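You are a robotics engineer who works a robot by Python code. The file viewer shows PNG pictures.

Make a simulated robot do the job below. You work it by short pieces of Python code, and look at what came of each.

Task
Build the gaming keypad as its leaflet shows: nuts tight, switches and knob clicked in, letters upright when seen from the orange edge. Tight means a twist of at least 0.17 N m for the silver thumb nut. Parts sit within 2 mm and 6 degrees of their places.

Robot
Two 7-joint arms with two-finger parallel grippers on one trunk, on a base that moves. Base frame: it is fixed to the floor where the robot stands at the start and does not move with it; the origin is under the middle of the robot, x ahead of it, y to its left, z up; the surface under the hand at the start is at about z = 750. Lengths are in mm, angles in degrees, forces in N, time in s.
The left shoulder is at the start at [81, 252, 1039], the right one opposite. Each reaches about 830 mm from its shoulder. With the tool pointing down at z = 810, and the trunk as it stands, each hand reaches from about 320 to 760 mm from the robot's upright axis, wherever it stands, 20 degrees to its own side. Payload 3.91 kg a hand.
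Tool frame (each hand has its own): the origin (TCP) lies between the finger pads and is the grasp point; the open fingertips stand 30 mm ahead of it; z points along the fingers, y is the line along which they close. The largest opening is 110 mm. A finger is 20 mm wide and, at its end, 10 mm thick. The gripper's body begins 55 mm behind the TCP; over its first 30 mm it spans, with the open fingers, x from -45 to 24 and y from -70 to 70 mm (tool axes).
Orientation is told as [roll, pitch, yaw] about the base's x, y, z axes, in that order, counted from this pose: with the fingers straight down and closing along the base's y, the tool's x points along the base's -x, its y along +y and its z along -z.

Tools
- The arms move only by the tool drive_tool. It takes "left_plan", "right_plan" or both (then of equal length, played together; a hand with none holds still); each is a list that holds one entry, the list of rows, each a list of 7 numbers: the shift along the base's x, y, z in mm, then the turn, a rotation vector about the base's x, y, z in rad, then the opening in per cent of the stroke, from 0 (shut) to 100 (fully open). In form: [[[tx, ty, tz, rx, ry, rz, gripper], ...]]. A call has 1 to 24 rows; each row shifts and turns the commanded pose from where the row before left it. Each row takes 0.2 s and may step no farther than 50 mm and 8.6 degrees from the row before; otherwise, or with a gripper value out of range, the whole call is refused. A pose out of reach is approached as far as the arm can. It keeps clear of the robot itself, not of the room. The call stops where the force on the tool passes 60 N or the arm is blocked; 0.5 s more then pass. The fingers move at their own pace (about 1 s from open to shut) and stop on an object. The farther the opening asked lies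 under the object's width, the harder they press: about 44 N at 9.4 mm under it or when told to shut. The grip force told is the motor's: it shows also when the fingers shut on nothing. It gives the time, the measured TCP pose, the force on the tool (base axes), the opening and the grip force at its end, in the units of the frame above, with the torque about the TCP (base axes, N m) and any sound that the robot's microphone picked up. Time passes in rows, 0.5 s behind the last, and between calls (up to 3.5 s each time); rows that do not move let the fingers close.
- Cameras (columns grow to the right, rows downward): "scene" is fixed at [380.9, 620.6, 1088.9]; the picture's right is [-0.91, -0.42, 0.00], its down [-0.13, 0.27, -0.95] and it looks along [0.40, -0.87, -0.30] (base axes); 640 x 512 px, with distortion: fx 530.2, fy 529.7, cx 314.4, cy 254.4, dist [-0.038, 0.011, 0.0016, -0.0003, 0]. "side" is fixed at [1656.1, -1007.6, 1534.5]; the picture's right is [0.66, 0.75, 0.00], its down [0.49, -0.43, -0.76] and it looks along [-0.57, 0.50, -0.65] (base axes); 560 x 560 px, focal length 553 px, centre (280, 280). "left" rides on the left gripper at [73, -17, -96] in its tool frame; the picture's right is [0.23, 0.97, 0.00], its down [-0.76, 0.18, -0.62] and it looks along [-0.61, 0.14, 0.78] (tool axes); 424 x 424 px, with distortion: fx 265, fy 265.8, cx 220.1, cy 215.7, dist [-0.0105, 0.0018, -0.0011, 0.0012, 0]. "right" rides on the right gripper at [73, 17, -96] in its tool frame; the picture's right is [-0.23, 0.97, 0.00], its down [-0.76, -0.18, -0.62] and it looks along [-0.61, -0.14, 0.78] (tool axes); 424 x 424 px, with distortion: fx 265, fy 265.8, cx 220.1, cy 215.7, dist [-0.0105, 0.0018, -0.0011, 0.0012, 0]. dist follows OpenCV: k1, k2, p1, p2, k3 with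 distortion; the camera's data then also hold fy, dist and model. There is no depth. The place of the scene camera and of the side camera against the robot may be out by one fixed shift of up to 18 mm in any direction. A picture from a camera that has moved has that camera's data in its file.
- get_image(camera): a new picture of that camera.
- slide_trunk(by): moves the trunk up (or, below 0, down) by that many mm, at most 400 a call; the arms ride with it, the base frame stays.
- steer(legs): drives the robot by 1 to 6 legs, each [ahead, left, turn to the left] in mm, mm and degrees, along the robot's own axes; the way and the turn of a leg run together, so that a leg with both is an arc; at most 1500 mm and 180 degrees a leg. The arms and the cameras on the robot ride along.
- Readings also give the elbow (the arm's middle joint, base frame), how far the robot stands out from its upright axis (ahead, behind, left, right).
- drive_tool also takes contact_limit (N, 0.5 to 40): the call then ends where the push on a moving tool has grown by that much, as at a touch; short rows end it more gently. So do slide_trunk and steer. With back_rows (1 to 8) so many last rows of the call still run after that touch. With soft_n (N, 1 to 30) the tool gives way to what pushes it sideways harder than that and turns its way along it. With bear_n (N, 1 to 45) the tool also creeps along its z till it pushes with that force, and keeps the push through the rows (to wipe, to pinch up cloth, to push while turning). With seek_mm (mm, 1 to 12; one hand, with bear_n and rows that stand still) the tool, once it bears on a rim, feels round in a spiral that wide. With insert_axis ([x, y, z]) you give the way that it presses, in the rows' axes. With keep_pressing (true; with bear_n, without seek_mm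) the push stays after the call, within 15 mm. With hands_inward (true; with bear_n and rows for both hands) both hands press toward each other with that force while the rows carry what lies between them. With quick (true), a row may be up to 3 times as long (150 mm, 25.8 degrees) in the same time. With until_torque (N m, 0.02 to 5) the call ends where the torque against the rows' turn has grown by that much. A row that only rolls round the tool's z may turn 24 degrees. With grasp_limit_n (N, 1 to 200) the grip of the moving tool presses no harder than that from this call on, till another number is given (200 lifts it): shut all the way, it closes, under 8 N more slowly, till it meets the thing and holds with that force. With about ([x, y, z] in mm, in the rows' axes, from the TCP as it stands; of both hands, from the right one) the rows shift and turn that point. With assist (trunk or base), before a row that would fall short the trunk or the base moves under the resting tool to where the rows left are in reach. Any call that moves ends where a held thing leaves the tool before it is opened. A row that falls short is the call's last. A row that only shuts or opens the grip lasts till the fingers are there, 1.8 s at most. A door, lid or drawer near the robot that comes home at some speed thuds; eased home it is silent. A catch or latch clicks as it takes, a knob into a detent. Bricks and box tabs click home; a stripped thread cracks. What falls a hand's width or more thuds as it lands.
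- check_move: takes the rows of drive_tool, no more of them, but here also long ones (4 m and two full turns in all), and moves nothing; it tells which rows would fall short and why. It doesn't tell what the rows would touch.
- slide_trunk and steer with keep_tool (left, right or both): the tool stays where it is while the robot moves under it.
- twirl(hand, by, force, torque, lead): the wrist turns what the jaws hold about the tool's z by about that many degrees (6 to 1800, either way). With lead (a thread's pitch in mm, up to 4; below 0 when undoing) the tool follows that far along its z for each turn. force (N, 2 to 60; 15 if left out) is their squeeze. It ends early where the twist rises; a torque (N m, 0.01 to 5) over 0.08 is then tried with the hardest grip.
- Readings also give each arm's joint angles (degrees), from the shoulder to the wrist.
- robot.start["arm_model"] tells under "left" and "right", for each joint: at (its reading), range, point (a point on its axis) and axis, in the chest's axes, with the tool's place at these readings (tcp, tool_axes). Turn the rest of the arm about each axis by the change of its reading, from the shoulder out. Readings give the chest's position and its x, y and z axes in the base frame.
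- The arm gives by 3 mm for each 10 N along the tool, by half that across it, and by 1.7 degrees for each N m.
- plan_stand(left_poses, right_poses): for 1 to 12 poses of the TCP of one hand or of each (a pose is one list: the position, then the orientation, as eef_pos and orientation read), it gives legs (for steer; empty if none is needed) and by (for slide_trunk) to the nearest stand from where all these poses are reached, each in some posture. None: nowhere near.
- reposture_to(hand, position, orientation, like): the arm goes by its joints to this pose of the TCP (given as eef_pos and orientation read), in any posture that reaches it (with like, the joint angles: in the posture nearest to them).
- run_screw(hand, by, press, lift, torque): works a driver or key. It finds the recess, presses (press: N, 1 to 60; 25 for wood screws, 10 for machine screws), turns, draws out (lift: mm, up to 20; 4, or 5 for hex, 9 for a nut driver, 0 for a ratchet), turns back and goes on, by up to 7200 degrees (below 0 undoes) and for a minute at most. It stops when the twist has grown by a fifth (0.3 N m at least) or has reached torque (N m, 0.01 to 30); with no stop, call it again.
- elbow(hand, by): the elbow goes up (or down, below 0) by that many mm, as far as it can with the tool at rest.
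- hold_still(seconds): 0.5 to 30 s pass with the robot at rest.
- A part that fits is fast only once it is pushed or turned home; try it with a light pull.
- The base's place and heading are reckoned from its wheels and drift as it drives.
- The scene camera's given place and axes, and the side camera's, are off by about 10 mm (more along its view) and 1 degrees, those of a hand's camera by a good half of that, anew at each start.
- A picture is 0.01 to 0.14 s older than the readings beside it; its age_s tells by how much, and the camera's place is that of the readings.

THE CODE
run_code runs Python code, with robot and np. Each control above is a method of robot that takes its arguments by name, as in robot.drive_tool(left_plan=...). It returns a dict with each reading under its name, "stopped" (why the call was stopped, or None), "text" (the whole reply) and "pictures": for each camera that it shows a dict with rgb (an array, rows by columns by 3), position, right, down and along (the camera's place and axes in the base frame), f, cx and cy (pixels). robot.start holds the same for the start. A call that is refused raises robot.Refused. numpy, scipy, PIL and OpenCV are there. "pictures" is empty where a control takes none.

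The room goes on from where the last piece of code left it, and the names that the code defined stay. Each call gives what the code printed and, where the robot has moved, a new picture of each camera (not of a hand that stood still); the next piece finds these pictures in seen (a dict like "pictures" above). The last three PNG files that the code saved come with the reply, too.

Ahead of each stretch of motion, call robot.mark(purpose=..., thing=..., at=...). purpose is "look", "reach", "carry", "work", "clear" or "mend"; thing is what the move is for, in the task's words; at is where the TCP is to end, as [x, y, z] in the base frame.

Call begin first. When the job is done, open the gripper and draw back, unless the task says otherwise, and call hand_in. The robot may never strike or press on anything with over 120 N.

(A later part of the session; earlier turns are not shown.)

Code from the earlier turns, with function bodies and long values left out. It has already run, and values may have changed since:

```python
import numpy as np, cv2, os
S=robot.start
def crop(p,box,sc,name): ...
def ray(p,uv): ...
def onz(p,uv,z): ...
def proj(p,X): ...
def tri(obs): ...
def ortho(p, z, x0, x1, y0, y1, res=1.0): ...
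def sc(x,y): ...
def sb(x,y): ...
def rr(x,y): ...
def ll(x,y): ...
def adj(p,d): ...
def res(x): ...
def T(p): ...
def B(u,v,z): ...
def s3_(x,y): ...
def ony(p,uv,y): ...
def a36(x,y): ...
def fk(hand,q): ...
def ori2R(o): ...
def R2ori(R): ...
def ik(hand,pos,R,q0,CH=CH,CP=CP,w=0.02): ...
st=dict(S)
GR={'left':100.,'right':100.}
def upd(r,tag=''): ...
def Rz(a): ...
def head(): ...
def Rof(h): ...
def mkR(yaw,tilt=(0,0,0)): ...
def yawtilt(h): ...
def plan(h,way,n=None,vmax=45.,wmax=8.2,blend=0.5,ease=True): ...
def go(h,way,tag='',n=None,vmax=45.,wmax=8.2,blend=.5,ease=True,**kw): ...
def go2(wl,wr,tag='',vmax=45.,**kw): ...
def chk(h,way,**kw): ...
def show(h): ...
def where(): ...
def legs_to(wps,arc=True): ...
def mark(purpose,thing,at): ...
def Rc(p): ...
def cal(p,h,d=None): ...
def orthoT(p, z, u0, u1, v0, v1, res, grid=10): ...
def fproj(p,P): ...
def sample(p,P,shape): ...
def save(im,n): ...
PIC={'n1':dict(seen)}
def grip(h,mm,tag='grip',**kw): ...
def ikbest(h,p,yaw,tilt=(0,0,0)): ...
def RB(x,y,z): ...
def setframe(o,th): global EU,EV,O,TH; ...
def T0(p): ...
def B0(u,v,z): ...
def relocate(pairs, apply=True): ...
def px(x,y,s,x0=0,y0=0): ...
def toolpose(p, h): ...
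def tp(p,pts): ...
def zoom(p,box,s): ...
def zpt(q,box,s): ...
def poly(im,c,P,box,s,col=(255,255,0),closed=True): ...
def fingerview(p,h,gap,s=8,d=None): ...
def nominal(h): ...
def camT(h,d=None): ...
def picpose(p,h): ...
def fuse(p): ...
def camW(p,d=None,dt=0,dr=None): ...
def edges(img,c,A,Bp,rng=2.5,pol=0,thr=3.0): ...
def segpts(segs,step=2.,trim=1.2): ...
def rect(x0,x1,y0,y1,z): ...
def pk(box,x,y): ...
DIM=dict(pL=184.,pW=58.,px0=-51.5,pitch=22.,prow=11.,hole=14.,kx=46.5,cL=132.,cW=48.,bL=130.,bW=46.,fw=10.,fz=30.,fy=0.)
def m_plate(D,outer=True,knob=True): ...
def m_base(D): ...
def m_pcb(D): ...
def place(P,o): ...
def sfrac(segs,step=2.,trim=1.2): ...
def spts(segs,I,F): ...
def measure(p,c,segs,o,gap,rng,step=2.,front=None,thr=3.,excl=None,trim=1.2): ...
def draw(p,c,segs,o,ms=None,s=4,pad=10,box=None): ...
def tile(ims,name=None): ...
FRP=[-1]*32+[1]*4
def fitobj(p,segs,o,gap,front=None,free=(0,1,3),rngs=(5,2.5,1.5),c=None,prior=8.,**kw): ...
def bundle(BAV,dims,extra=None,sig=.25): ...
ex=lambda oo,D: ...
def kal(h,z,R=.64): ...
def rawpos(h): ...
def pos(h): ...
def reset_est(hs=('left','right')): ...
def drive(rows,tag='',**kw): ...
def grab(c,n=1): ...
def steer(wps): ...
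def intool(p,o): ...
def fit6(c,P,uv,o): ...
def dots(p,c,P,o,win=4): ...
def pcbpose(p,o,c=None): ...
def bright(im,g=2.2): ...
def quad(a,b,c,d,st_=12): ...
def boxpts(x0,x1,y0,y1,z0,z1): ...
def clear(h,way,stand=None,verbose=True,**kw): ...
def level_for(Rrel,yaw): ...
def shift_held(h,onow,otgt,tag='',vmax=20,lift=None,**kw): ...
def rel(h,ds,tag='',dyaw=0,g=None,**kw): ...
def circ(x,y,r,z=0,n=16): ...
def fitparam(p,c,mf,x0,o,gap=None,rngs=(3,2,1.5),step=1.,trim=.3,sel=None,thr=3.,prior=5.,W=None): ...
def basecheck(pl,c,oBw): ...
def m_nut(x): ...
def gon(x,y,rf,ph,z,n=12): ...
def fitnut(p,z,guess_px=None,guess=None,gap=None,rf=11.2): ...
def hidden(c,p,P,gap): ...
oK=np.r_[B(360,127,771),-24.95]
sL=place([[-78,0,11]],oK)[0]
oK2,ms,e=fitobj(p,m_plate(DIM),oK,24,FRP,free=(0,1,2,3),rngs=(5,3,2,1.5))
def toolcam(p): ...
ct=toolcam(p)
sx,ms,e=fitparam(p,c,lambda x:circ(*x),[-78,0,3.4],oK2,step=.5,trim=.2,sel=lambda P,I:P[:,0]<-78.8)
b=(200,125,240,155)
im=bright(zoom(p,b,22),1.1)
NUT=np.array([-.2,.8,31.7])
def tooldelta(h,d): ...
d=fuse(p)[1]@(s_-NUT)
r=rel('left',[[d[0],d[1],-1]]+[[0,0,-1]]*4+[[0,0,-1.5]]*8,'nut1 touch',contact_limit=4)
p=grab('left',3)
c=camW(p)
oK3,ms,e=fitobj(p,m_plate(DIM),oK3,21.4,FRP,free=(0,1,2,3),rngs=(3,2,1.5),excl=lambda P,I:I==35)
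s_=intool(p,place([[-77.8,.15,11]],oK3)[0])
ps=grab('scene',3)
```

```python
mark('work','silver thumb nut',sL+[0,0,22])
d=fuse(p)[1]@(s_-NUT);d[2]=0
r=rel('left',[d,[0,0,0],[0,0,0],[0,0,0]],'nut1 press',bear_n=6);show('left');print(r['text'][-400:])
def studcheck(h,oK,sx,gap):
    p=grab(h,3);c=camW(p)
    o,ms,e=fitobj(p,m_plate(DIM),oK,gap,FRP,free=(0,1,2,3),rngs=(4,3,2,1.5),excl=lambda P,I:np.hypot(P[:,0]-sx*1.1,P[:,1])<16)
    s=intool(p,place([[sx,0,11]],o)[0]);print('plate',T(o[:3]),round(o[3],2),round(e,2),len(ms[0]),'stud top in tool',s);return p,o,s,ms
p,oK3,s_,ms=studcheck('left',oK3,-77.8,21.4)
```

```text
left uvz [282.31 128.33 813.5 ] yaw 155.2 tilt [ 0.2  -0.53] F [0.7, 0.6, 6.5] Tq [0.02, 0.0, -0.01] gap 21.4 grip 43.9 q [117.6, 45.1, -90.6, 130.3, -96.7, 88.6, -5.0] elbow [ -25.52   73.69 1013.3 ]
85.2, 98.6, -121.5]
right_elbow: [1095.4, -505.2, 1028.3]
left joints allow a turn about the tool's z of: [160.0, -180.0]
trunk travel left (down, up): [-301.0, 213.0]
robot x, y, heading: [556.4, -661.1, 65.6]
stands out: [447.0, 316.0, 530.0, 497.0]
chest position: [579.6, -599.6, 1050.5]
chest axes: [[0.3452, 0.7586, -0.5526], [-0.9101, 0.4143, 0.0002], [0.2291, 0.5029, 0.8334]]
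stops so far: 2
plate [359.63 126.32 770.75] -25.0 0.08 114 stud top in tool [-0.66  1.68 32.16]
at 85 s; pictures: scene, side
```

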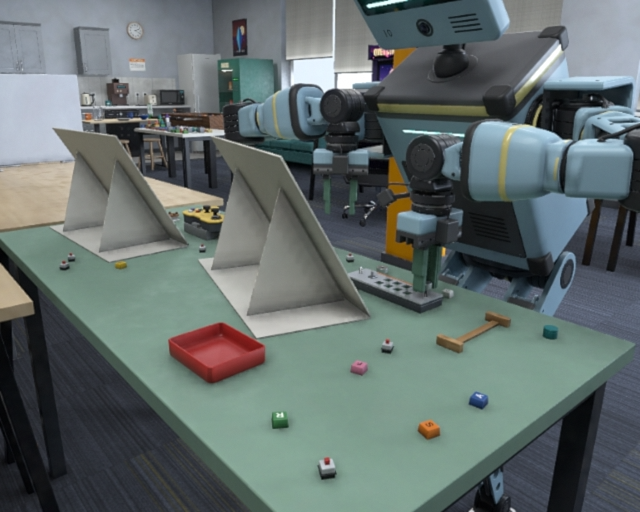

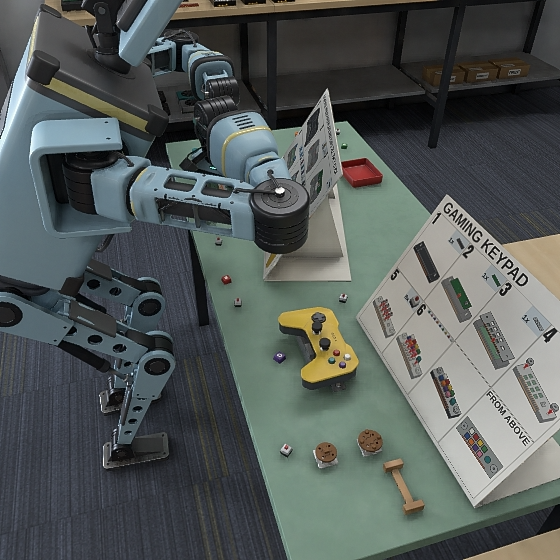

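```python
PIC['nut1_a']=p;sA=s_.copy();RA=fuse(p)[1]
def roll(h,deg,n,tag='',**kw):
    z=Rof(h)[:,2];return drive({h:[[0,0,0,*map(float,z*np.radians(deg/n)),GR[h]]]*n},tag,**kw)
r=roll('left',140,8,'nut1 start',bear_n=6);show('left')
p=grab('left',3);PIC['nut1_b']=p;c=camW(p)
o,ms,e=fitobj(p,m_plate(DIM),oK3,21.4,FRP,free=(0,1,2,3),rngs=(5,4,3,2,1.5),excl=lambda P,I:np.hypot(P[:,0]+80,P[:,1])<20)
print('plate',T(o[:3]),o[3],e,np.bincount(ms[0]),intool(p,place([[-77.8,0,11]],o)[0]))
ps=grab('scene',3);tile([draw(p,c,m_plate(DIM),o,ms,s=5,box=(110,90,330,280)),bright(zoom(ps,(395,255,455,320),10),1.5)],'a.png')
```

```text
left uvz [282.22 127.09 811.02] yaw 15.2 tilt [ 0.51 -1.11] F [-0.2, -0.4, 0.4] Tq [-0.04, -0.03, -0.03] gap 21.4 grip 43.7 q [117.9, 45.3, -91.5, 130.7, -97.4, 87.6, -144.8] elbow [ -25.65   69.89 1016.7 ]
plate [359.87 127.75 770.48] -24.941498073040737 0.06290628340494506 [ 4  0  0  2  0  0  0  3  6  0  0  1  0  0  0  0  6  0  0  6  0  0  0  0  6  0  0  6  4  0  0  0  0  0 13] [ 0.85  0.11 30.12]
at 87 s; pictures: scene, left, side, a.png
```

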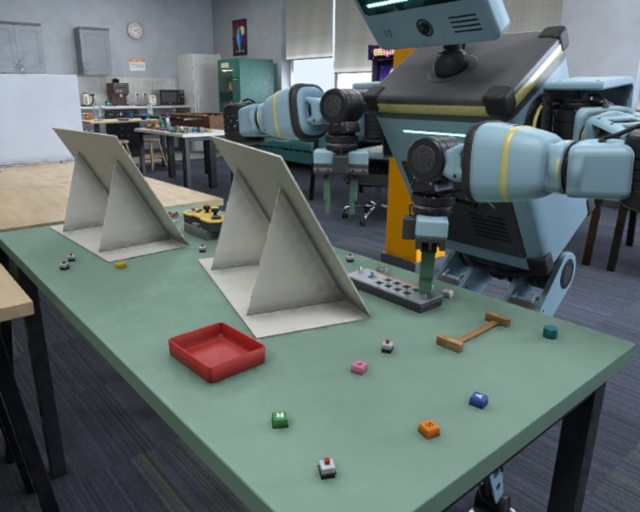

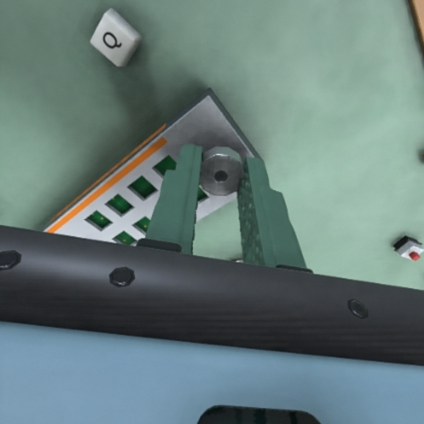

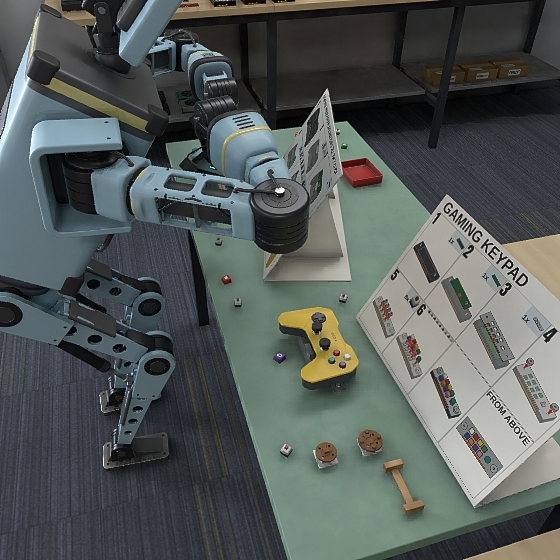

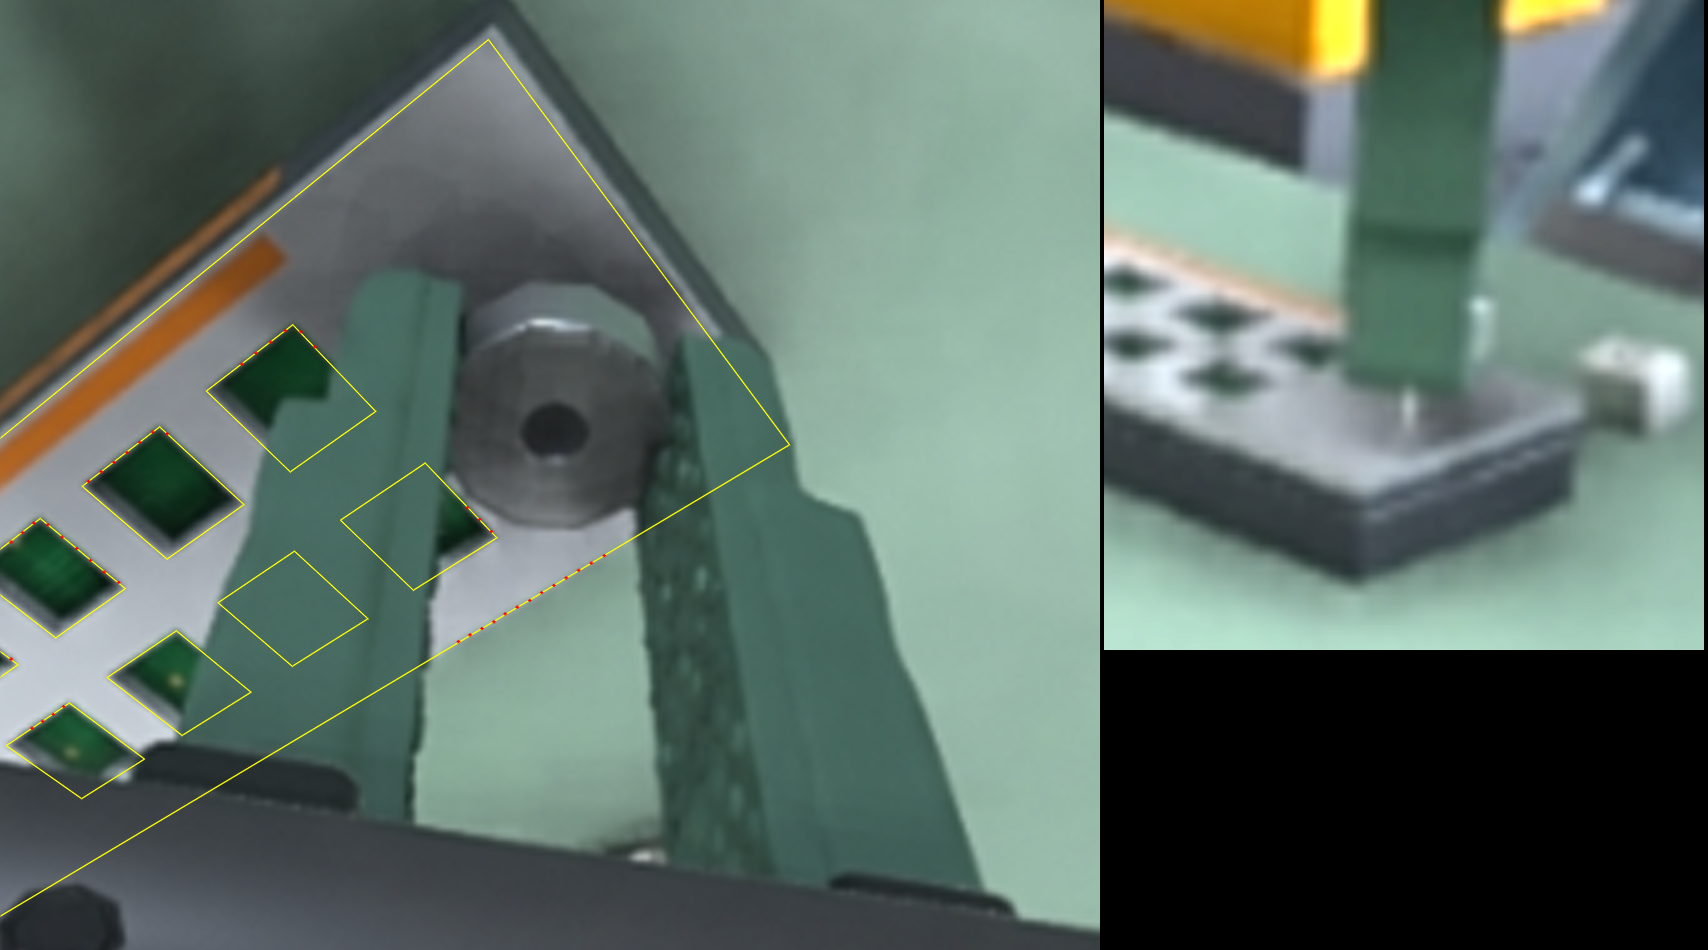

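```python
y,t=yawtilt('left');rv=-np.radians(t)/2
r=drive({'left':[[0,0,0,*map(float,rv),0.]]*2+[[0,0,0,0,0,0,0.]]*2},'nut1 square',bear_n=5,about=[0,0,-28.]);show('left')
def platefit(h,o,gap,sx,rngs=(5,4,3,2,1.5)):
    p=grab(h,3);c=camW(p)
    o,ms,e=fitobj(p,m_plate(DIM),o,gap,FRP,free=(0,1,2,3),rngs=rngs,excl=lambda P,I:np.hypot(P[:,0]-sx,P[:,1])<20)
    print('plate',T(o[:3]),round(o[3],2),round(e,2),len(ms[0]),'stud top in tool',intool(p,place([[sx,0,11]],o)[0]));return p,o,ms
p,o,ms=platefit('left',o,21.4,-77.8)
r=upd(robot.twirl(hand='left',by=360,force=15,torque=0.2,lead=1.0),'twirl');reset_est(['left']);GR['left']=st['left_finger_gap']/1.1
print(r['text'][-700:]);show('left')
p,o,ms=platefit('left',o,st['left_finger_gap'],-77.8);PIC['nut1_c']=p
ps=grab('scene',3);tile([draw(p,camW(p),m_plate(DIM),o,ms,s=5,box=(110,90,330,280)),bright(zoom(ps,(395,255,455,320),10),1.5)],'a.png')
```

```text
left uvz [282.97 128.31 807.23] yaw 15.1 tilt [-0.1   0.39] F [-1.4, 0.5, 5.1] Tq [0.01, 0.05, 0.03] gap 21.4 grip 44.1 q [117.5, 44.4, -92.0, 129.5, -97.1, 88.2, -145.0] elbow [ -20.29   75.97 1010.9 ]
plate [360.19 127.05 770.89] -25.06 0.07 51 stud top in tool [ 0.69 -0.18 25.01]
7, -102.1, 99.3, -147.2]
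left_elbow: [268.1, -172.2, 953.0]
right_eef_pos: [802.2, -415.8, 883.7]
right_orientation: [-0.5, -0.3, 110.6]
right_force: [0.4, 0.6, -0.5]
right_mean force: [-0.06, -0.07, -0.08]
right_ft_torque: [0.04, 0.04, 0.0]
right_finger_gap: 39.8
right_grip_force: 0.1
right_joint angles: [119.6, 37.0, -78.2, 140.6, -85.2, 98.6, -121.5]
right_elbow: [1094.5, -503.6, 1023.7]
trunk travel left (down, up): [-301.0, 213.0]
robot x, y, heading: [556.4, -661.1, 65.6]
stands out: [450.0, 315.0, 530.0, 497.0]
chest position: [579.5, -599.3, 1050.6]
chest axes: [[0.3453, 0.7585, -0.5526], [-0.9101, 0.4143, 0.0], [0.229, 0.503, 0.8334]]
stops so far: 2
fingers rolled: 360.0
strokes: 3
left uvz [281.61 128.89 804.1 ] yaw 15.0 tilt [-0.05  0.19] F [0.7, 0.1, 0.2] Tq [0.0, 0.02, -0.04] gap 34.9 grip 0.1 q [102.5, 43.6, -75.8, 129.7, -102.1, 99.3, -147.2] elbow [-17.83  60.71 953.  ]
plate [359.64 127.74 770.24] -25.2 0.07 54 stud top in tool [-0.15 -0.18 23.44]
at 112 s; pictures: scene, left, side, a.png
```

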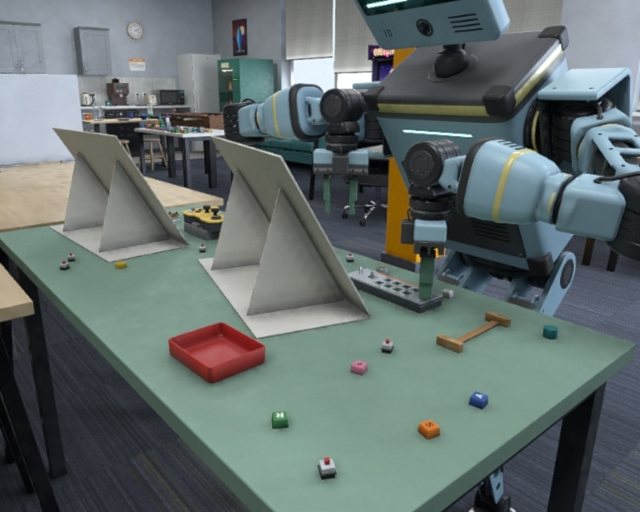

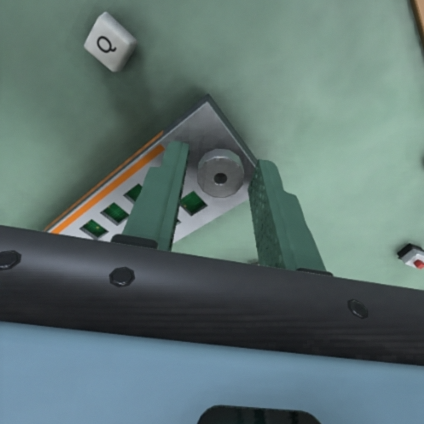

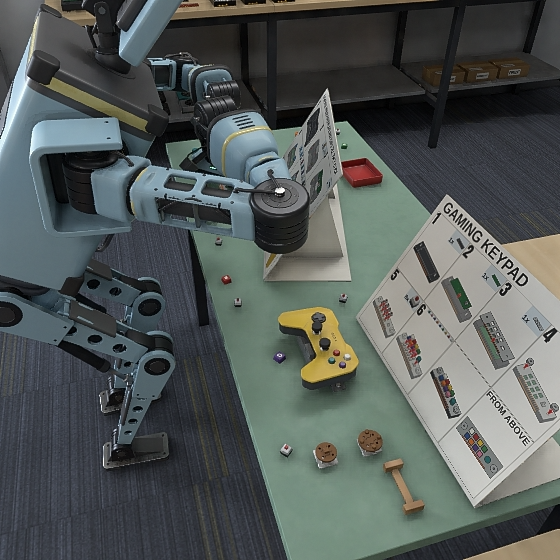

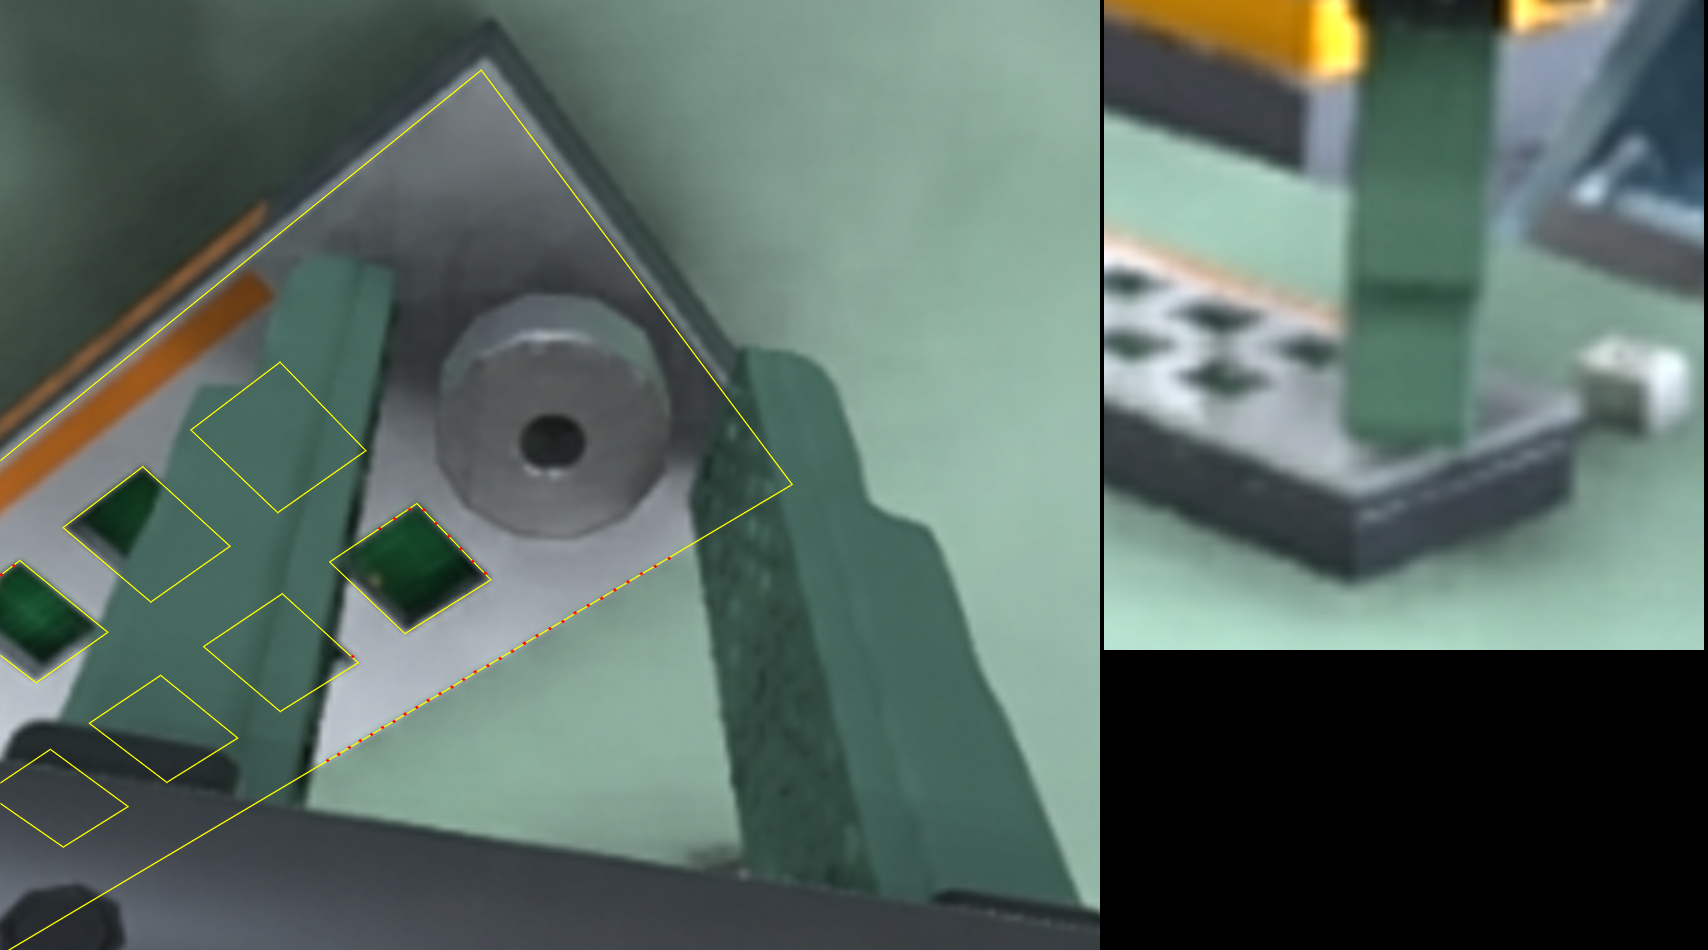

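```python
def twirl(h,**kw):
    r=upd(robot.twirl(hand=h,**kw),'twirl');reset_est([h]);GR[h]=st[h+'_finger_gap']/1.1
    t=r['text'];print(r['stopped'],'|',t[t.find('stops so far'):].replace('\n',' | '),'t',r['time_s']);show(h);return r
r=twirl('left',by=1800,force=15,lead=1.0)
p,o,ms=platefit('left',o,st['left_finger_gap'],-77.8);PIC['nut1_d']=p
ps=grab('scene',3);tile([draw(p,camW(p),m_plate(DIM),o,ms,s=4,box=(110,0,330,280)),bright(zoom(ps,(395,255,455,320),10),1.5)],'a.png')
```

```text
None | stops so far: 2 | fingers rolled: 1080.0 | strokes: 7 t 176.3
left uvz [280.86 125.25 803.1 ] yaw 14.0 tilt [ 0.7  -0.34] F [0.2, 0.2, 1.1] Tq [0.02, -0.01, 0.0] gap 34.9 grip 0.0 q [98.2, 43.1, -71.7, 130.7, -104.6, 101.9, -148.5] elbow [-15.62  58.75 934.4 ]
plate [359.54 126.93 770.52] -24.79 0.06 52 stud top in tool [-0.71 -0.06 21.41]
at 176 s; pictures: scene, side, a.png
```

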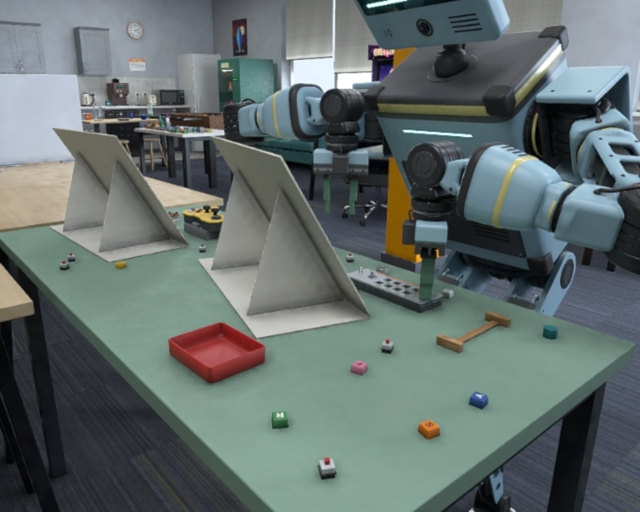

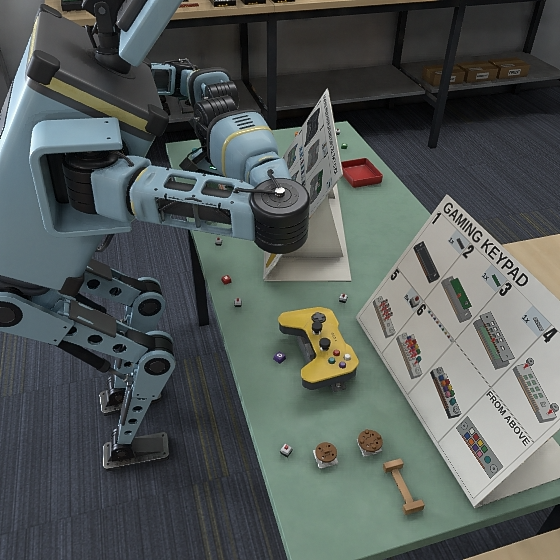

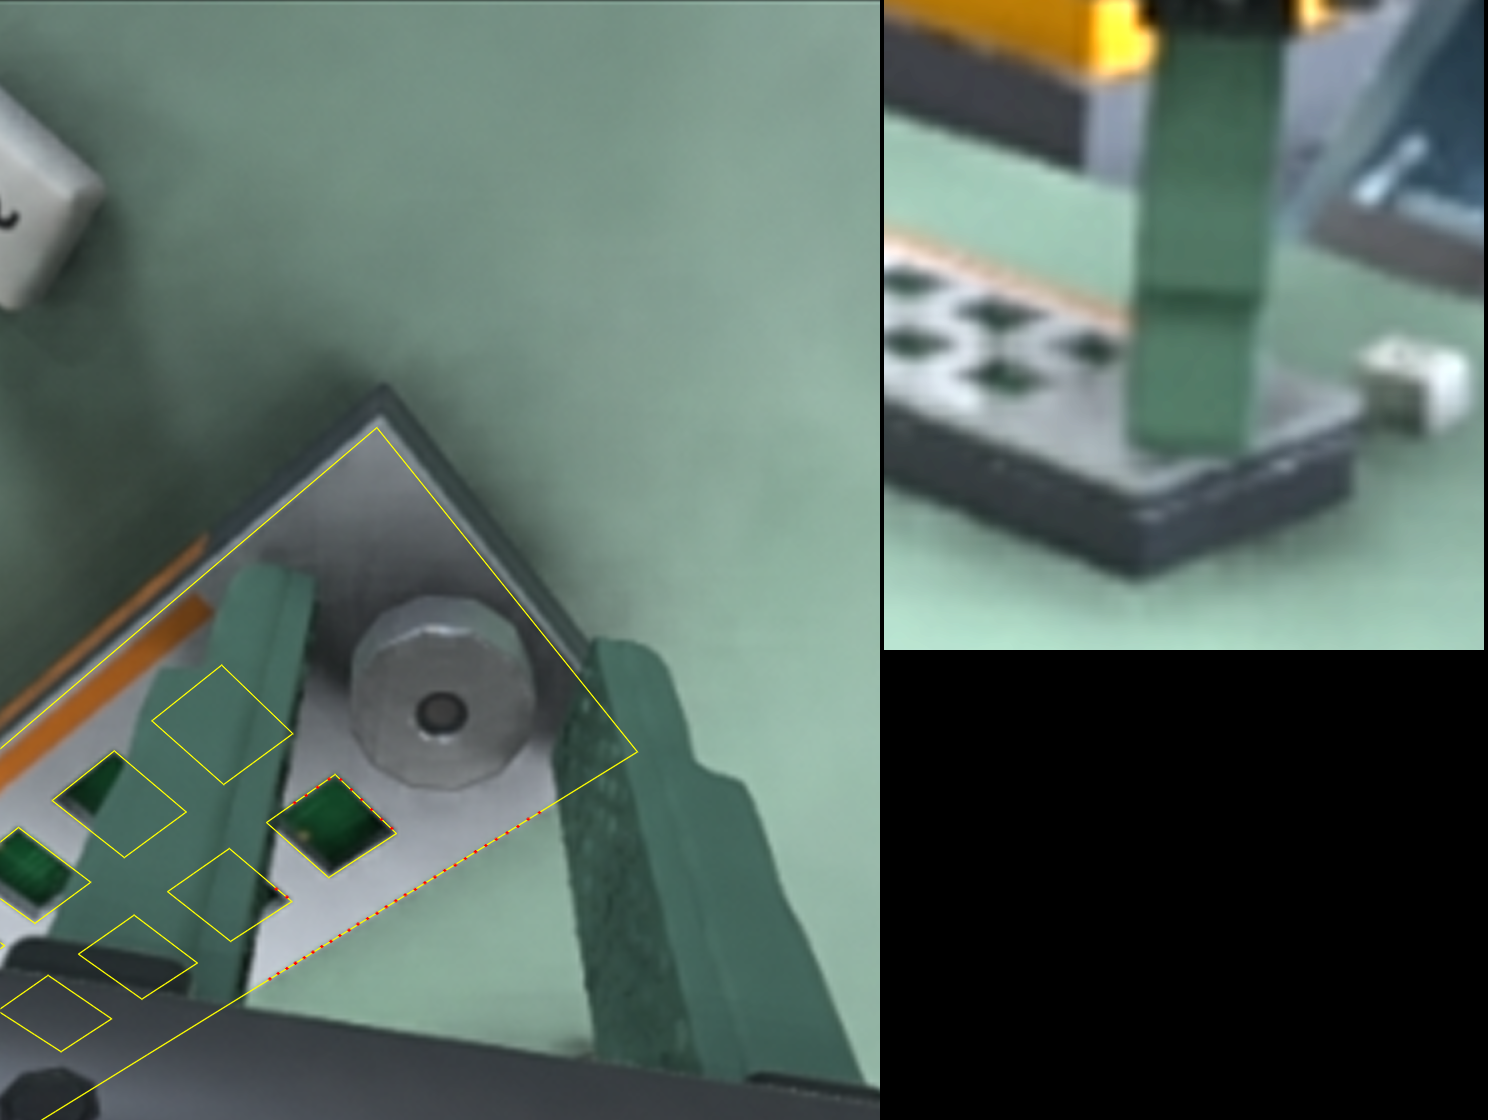

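```python
print(r['text'][:330]);print({k:v for k,v in r.items() if k not in S})
for k in('nut1_b','nut1_c','nut1_d'):
    p=PIC[k];c=camW(p)
    o_,ms,e=fitobj(p,m_plate(DIM),o,p['gap'],FRP,free=(0,1,2,3),rngs=(5,3,2,1.5),excl=lambda P,I:np.hypot(P[:,0]+78,P[:,1])<20)
    ct=toolcam(p);g=onz(ct,(220.6,177),22.3)
    hx,ms,e=fitparam(p,ct,lambda x:circ(x[0],x[1],x[2],22.3),[g[0],g[1],3.3],[0,0,0,0],step=.5,trim=.2);q=fproj(ct,[hx[0],hx[1],22.3])[0]
    print(k,'hole px',q,'r',hx[2],[(z,(Rz(-o_[3])@(onz(c,q,o_[2]+z)-o_[:3]))[:2].round(2).tolist()) for z in(10,12,14,20)])
tile([bright(zoom(PIC[k],(190,140,255,205),9),1.5) for k in('nut1_b','nut1_c','nut1_d')],'a.png')
```

```text
time_s: 176.3
left_eef_pos: [566.6, -237.6, 803.1]
left_orientation: [0.6, -0.5, 14.0]
left_force: [0.2, 0.2, 1.1]
left_mean force: [0.0, 0.1, -0.07]
left_ft_torque: [0.02, -0.01, 0.0]
left_finger_gap: 34.9
left_grip_force: 0.0
left_joint angles: [98.2, 43.1, -71.7, 130.7, -104.6, 101.9, -148.5]
left_elbow: [269.3, -174.9, 934.4
{'left_mean force': [0.0, 0.1, -0.07], 'right_mean force': [-0.24, 0.07, 0.04], 'stops so far': 2, 'fingers rolled': 1080.0, 'strokes': 7}
nut1_b hole px [220.49 175.92] r 3.3592768180167365 [(10, [-74.14, 5.63]), (12, [-74.87, 4.65]), (14, [-75.59, 3.67]), (20, [-77.77, 0.73])]
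nut1_c hole px [220.03 178.08] r 3.363439090637978 [(10, [-76.5, 2.88]), (12, [-77.2, 1.93]), (14, [-77.9, 0.98]), (20, [-80.0, -1.87])]
nut1_d hole px [219.92 178.05] r 3.356117675774719 [(10, [-77.48, 1.43]), (12, [-78.22, 0.46]), (14, [-78.95, -0.51]), (20, [-81.16, -3.41])]
at 176 s; pictures: a.png
```

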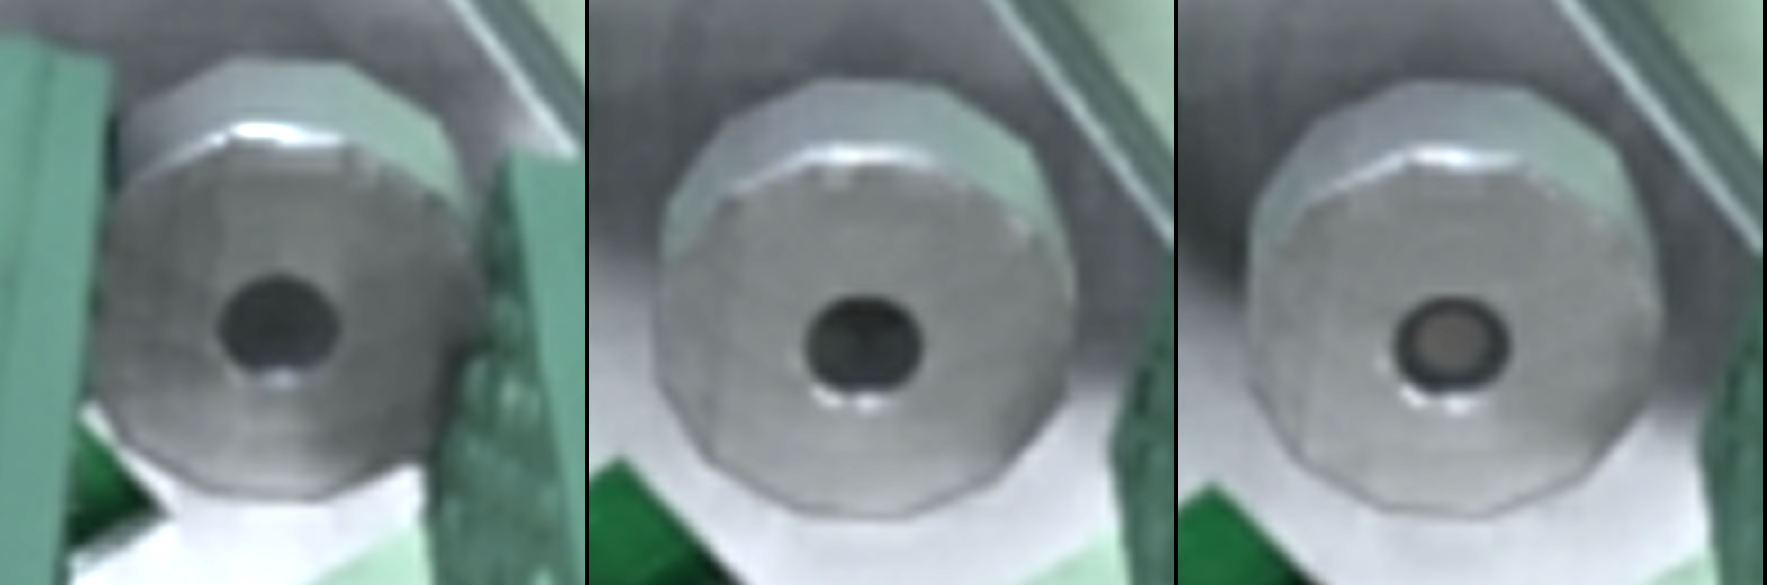

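```python
r=twirl('left',by=1080,force=15,lead=1.0);print({k:v for k,v in r.items() if k not in S})
p,o,ms=platefit('left',o,st['left_finger_gap'],-77.8);PIC['nut1_e']=p
ps=grab('scene',3);tile([draw(p,camW(p),m_plate(DIM),o,ms,s=4,box=(110,0,330,280)),bright(zoom(p,(190,140,255,205),9),1.5)],'a.png')
```

```text
it turns too hard, or the strokes slip, at about 0.49 N m | stops so far: 2 | fingers rolled: 59.0 | strokes: 4 | stopped: it turns too hard, or the strokes slip, at about 0.49 N m t 209.3
left uvz [281.02 124.89 803.5 ] yaw 194.1 tilt [ 0.24 -0.56] F [-0.8, 0.1, 0.1] Tq [-0.02, -0.05, 0.02] gap 35.0 grip 0.0 q [83.3, 37.5, -54.9, 130.6, -110.6, 114.5, 27.2] elbow [  6.75  44.68 872.5 ]
{'left_mean force': [0.01, 0.16, 0.03], 'right_mean force': [-0.14, 0.15, 0.04], 'stops so far': 2, 'fingers rolled': 59.0, 'strokes': 4}
plate [360.19 125.58 772.37] -26.63 1.1 61 stud top in tool [ 2.49 -0.78 19.64]
at 209 s; pictures: scene, left, side, a.png
```

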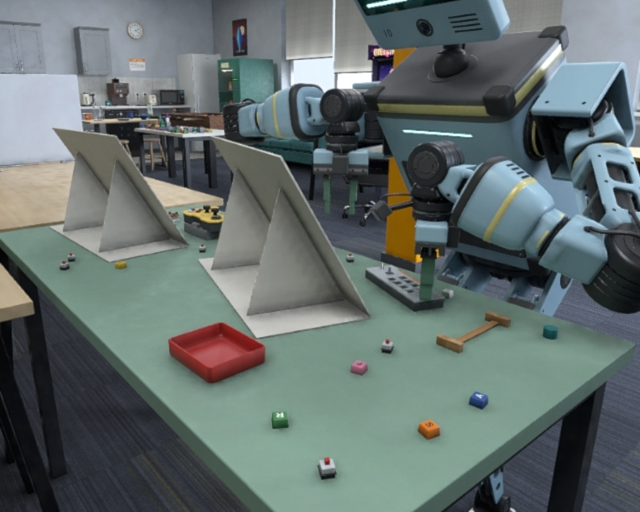

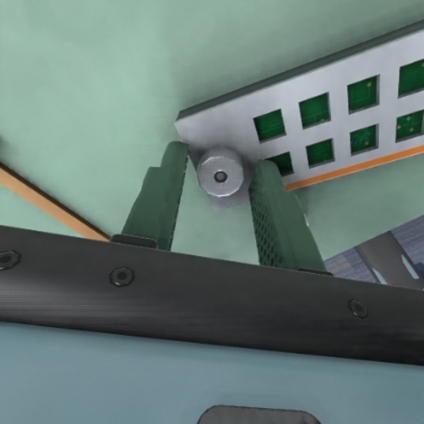

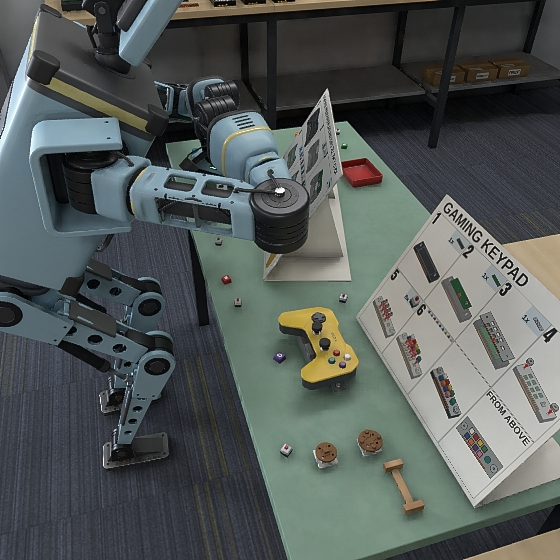

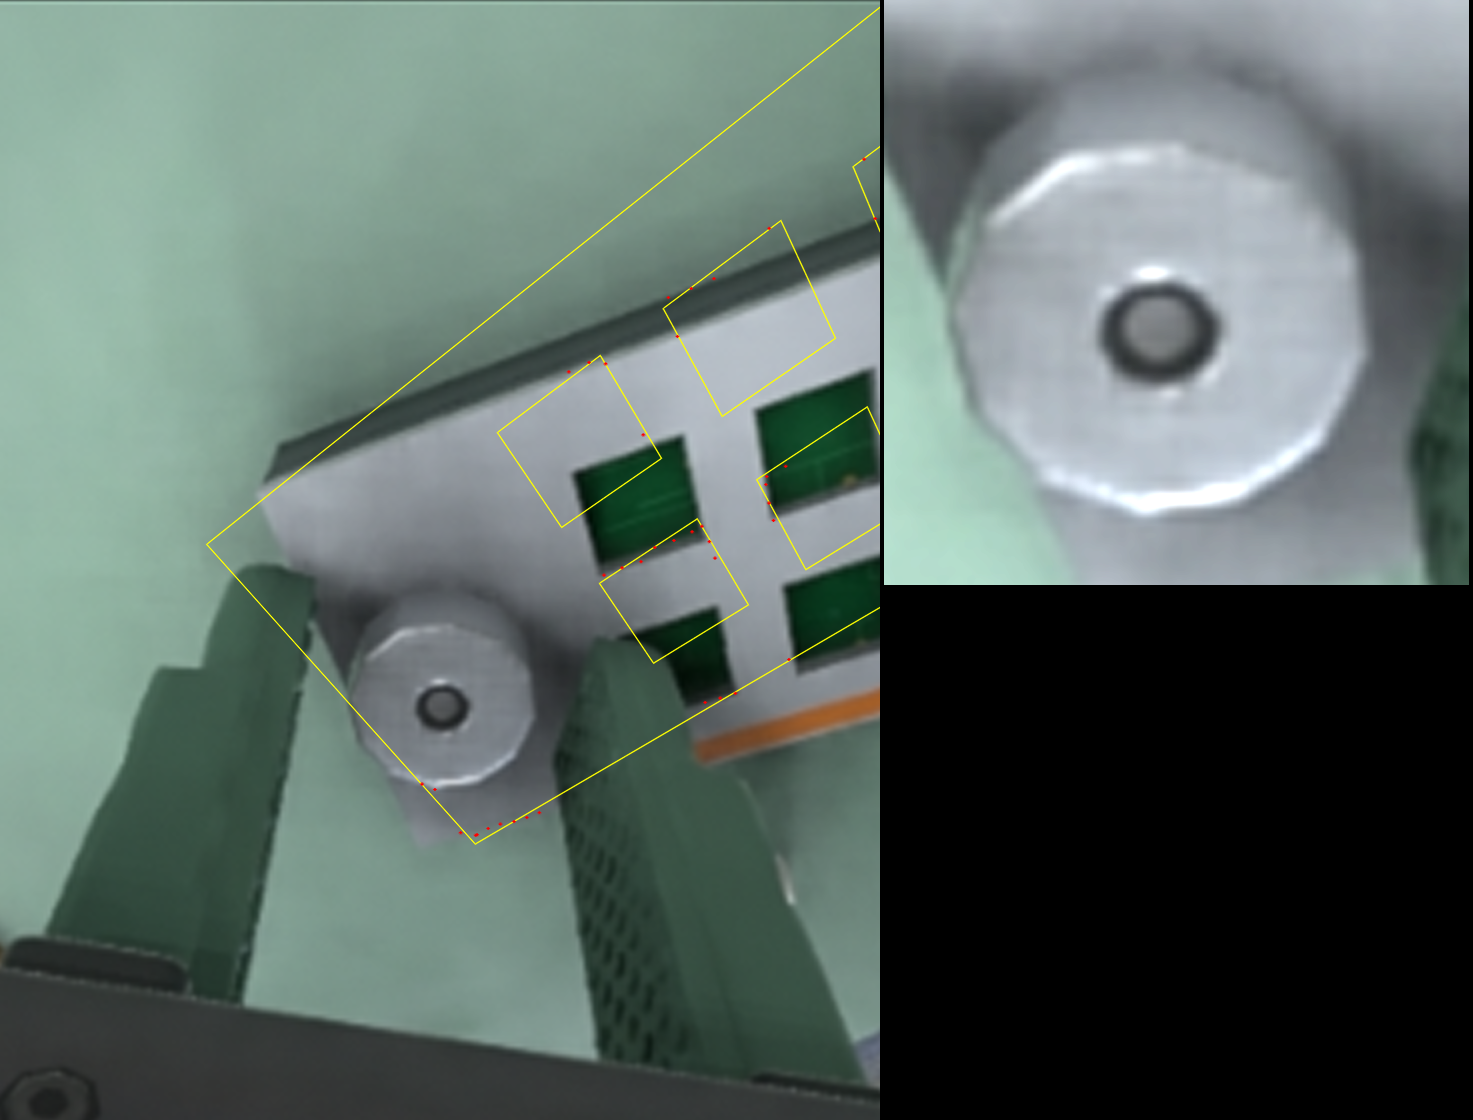

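```python
p=PIC['nut1_e'];c=camW(p);sl=place([[-77.8,0,0]],np.r_[B(359.6,127.2,770.6),-25.0])[0]
o=np.r_[sl+Rz(-39.5)@np.array([77.8,0,0]),-39.5]
oK,ms,e=fitobj(p,m_plate(DIM),o,35,FRP,free=(0,1,2,3),rngs=(6,4,3,2,1.5),excl=lambda P,I:np.hypot(P[:,0]+78,P[:,1])<20);print(T(oK[:3]),oK[3],e,'right stud',T(place([[77.8,0,0]],oK)[0]),'corner',T(place([[92,-29,0]],oK)[0]))
save(draw(p,c,m_plate(DIM),oK,ms,s=4,box=(150,0,424,230)),'a.png')
ps=grab('scene',6)
tile([bright(zoom(PIC['pcb_view'],(15,32,60,77),13),1.4),bright(zoom(PIC['r_wait'],(228,100,273,145),13),1.5),bright(zoom(PIC['nut1_b'],(384,226,424,271),13),1.3)],'b.png')
tile([bright(zoom(ps,(310,450,345,485),17),1.2),bright(zoom(ps,(370,328,405,363),17),1.2),bright(zoom(PIC['l_wait'],(235,217,270,252),17),1.1)],'c.png')
```

```text
[359.56 110.23 772.33] -37.71897140543296 0.6401017948055161 right stud [435.31  92.51 772.33] corner [442.53  61.04 772.33]
at 209 s; pictures: a.png, b.png, c.png
```

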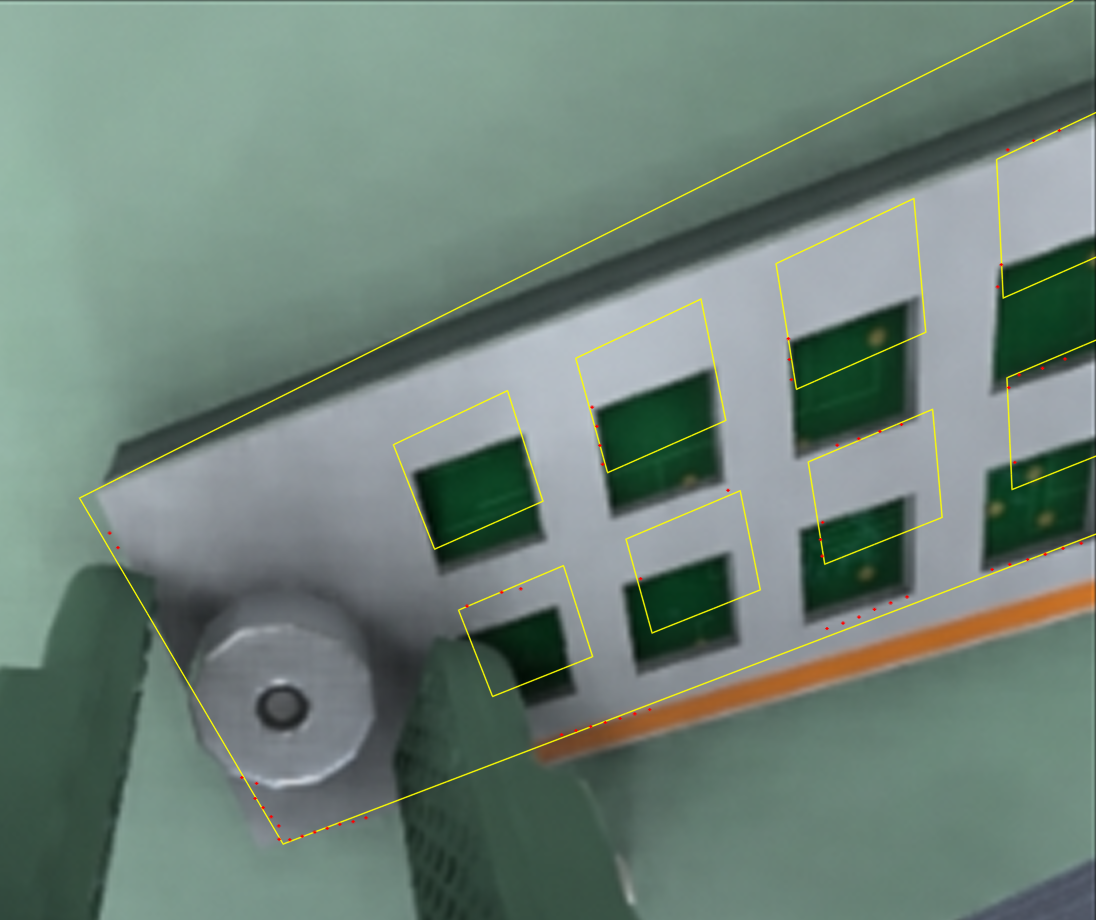

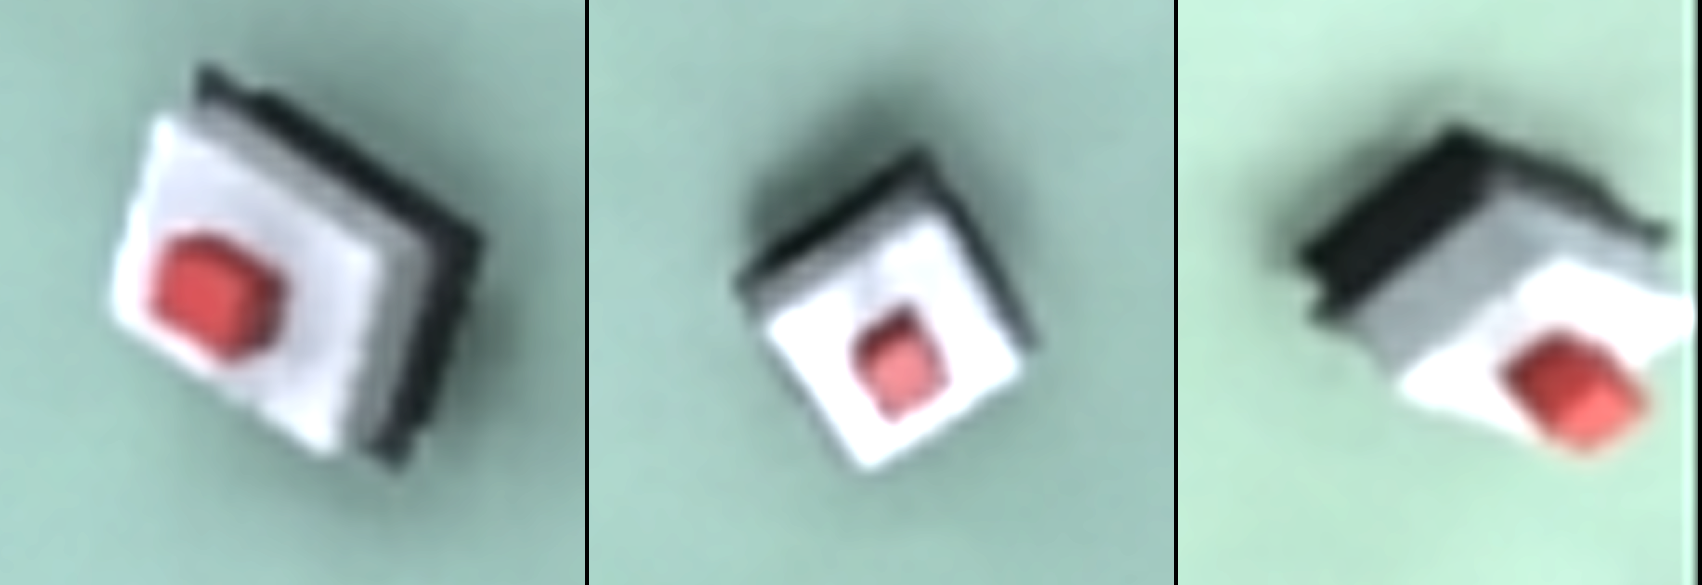

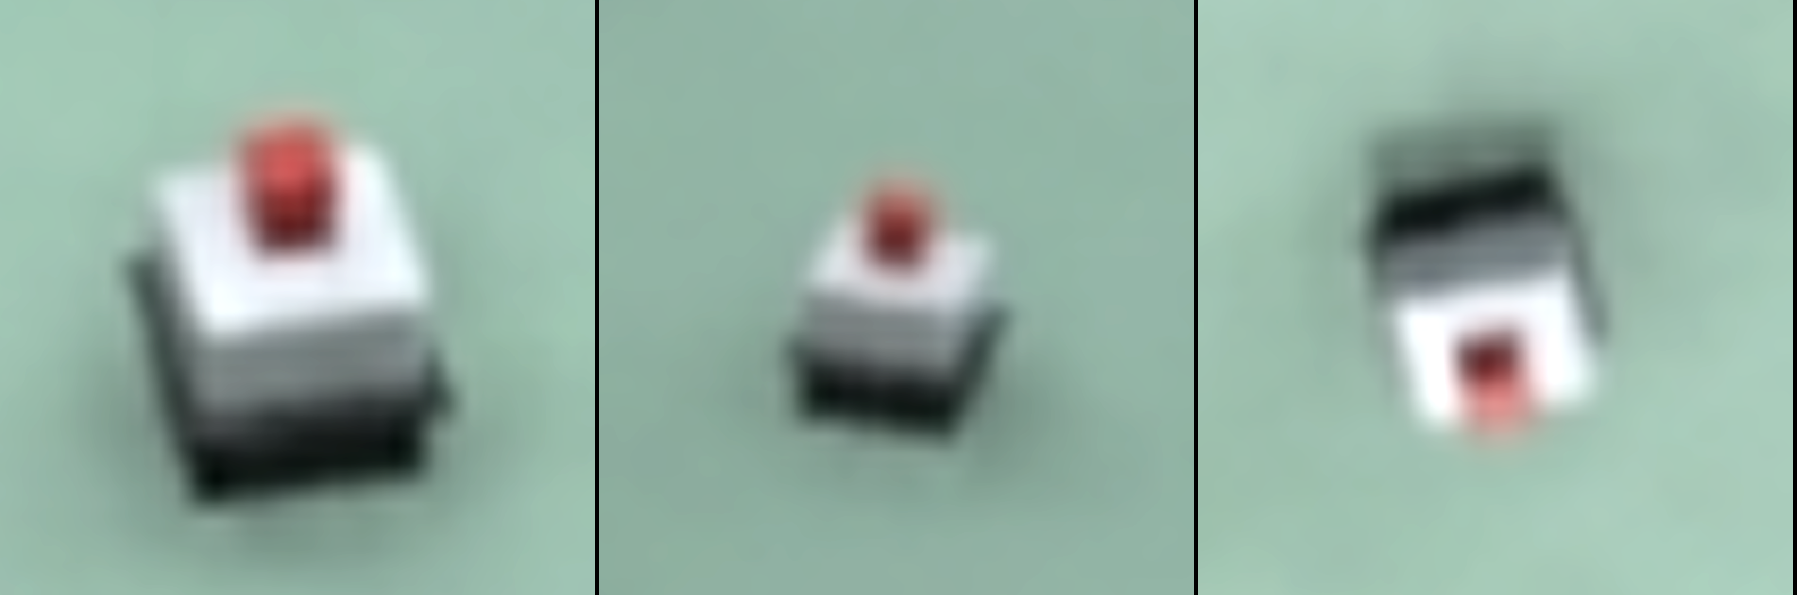

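```python
def HOLE(i,row): return np.array([DIM['px0']+22*i,11.5*row,0.])   # row +1 = back, -1 = front (orange edge)
def initplate(p,pts,z=770.7):
    c=camW(p);A=np.array([HOLE(i,r)[:2] for _,i,r in pts]);Bq=np.array([onz(c,q,z)[:2] for q,_,_ in pts]);a=A-A.mean(0);b=Bq-Bq.mean(0)
    th=np.degrees(np.arctan2((a[:,0]*b[:,1]-a[:,1]*b[:,0]).sum(),(a*b).sum()));return np.r_[Bq.mean(0)-Rz(th)[:2,:2]@A.mean(0),z,th]
o=initplate(p,[((269.5,126),0,1),((314,110),1,1),((362.5,94),2,1),((363.5,139),2,-1)])
oK,ms,e=fitobj(p,m_plate(DIM),o,35,FRP,free=(0,1,2,3),rngs=(4,3,2,1.5),excl=lambda P,I:np.hypot(P[:,0]+78,P[:,1])<20);print(T(oK[:3]),oK[3],e,'right stud',T(place([[77.8,0,0]],oK)[0]),'corner',T(place([[92,-29,0]],oK)[0]))
save(draw(p,c,m_plate(DIM),oK,ms,s=4,box=(150,0,424,230)),'a.png')
pr=grab('right',3);save(bright(zoom(pr,(200,100,424,270),5),1.5),'b.png')
ps=grab('side',3);crop(ps,(170,130,290,260),8,'c.png')
```

```text
[355.9  100.64 770.59] -43.65068981693469 0.13878160937291442 right stud [429.42  75.18 770.59] corner [433.35  43.13 770.59]
at 209 s; pictures: a.png, b.png, c.png
```

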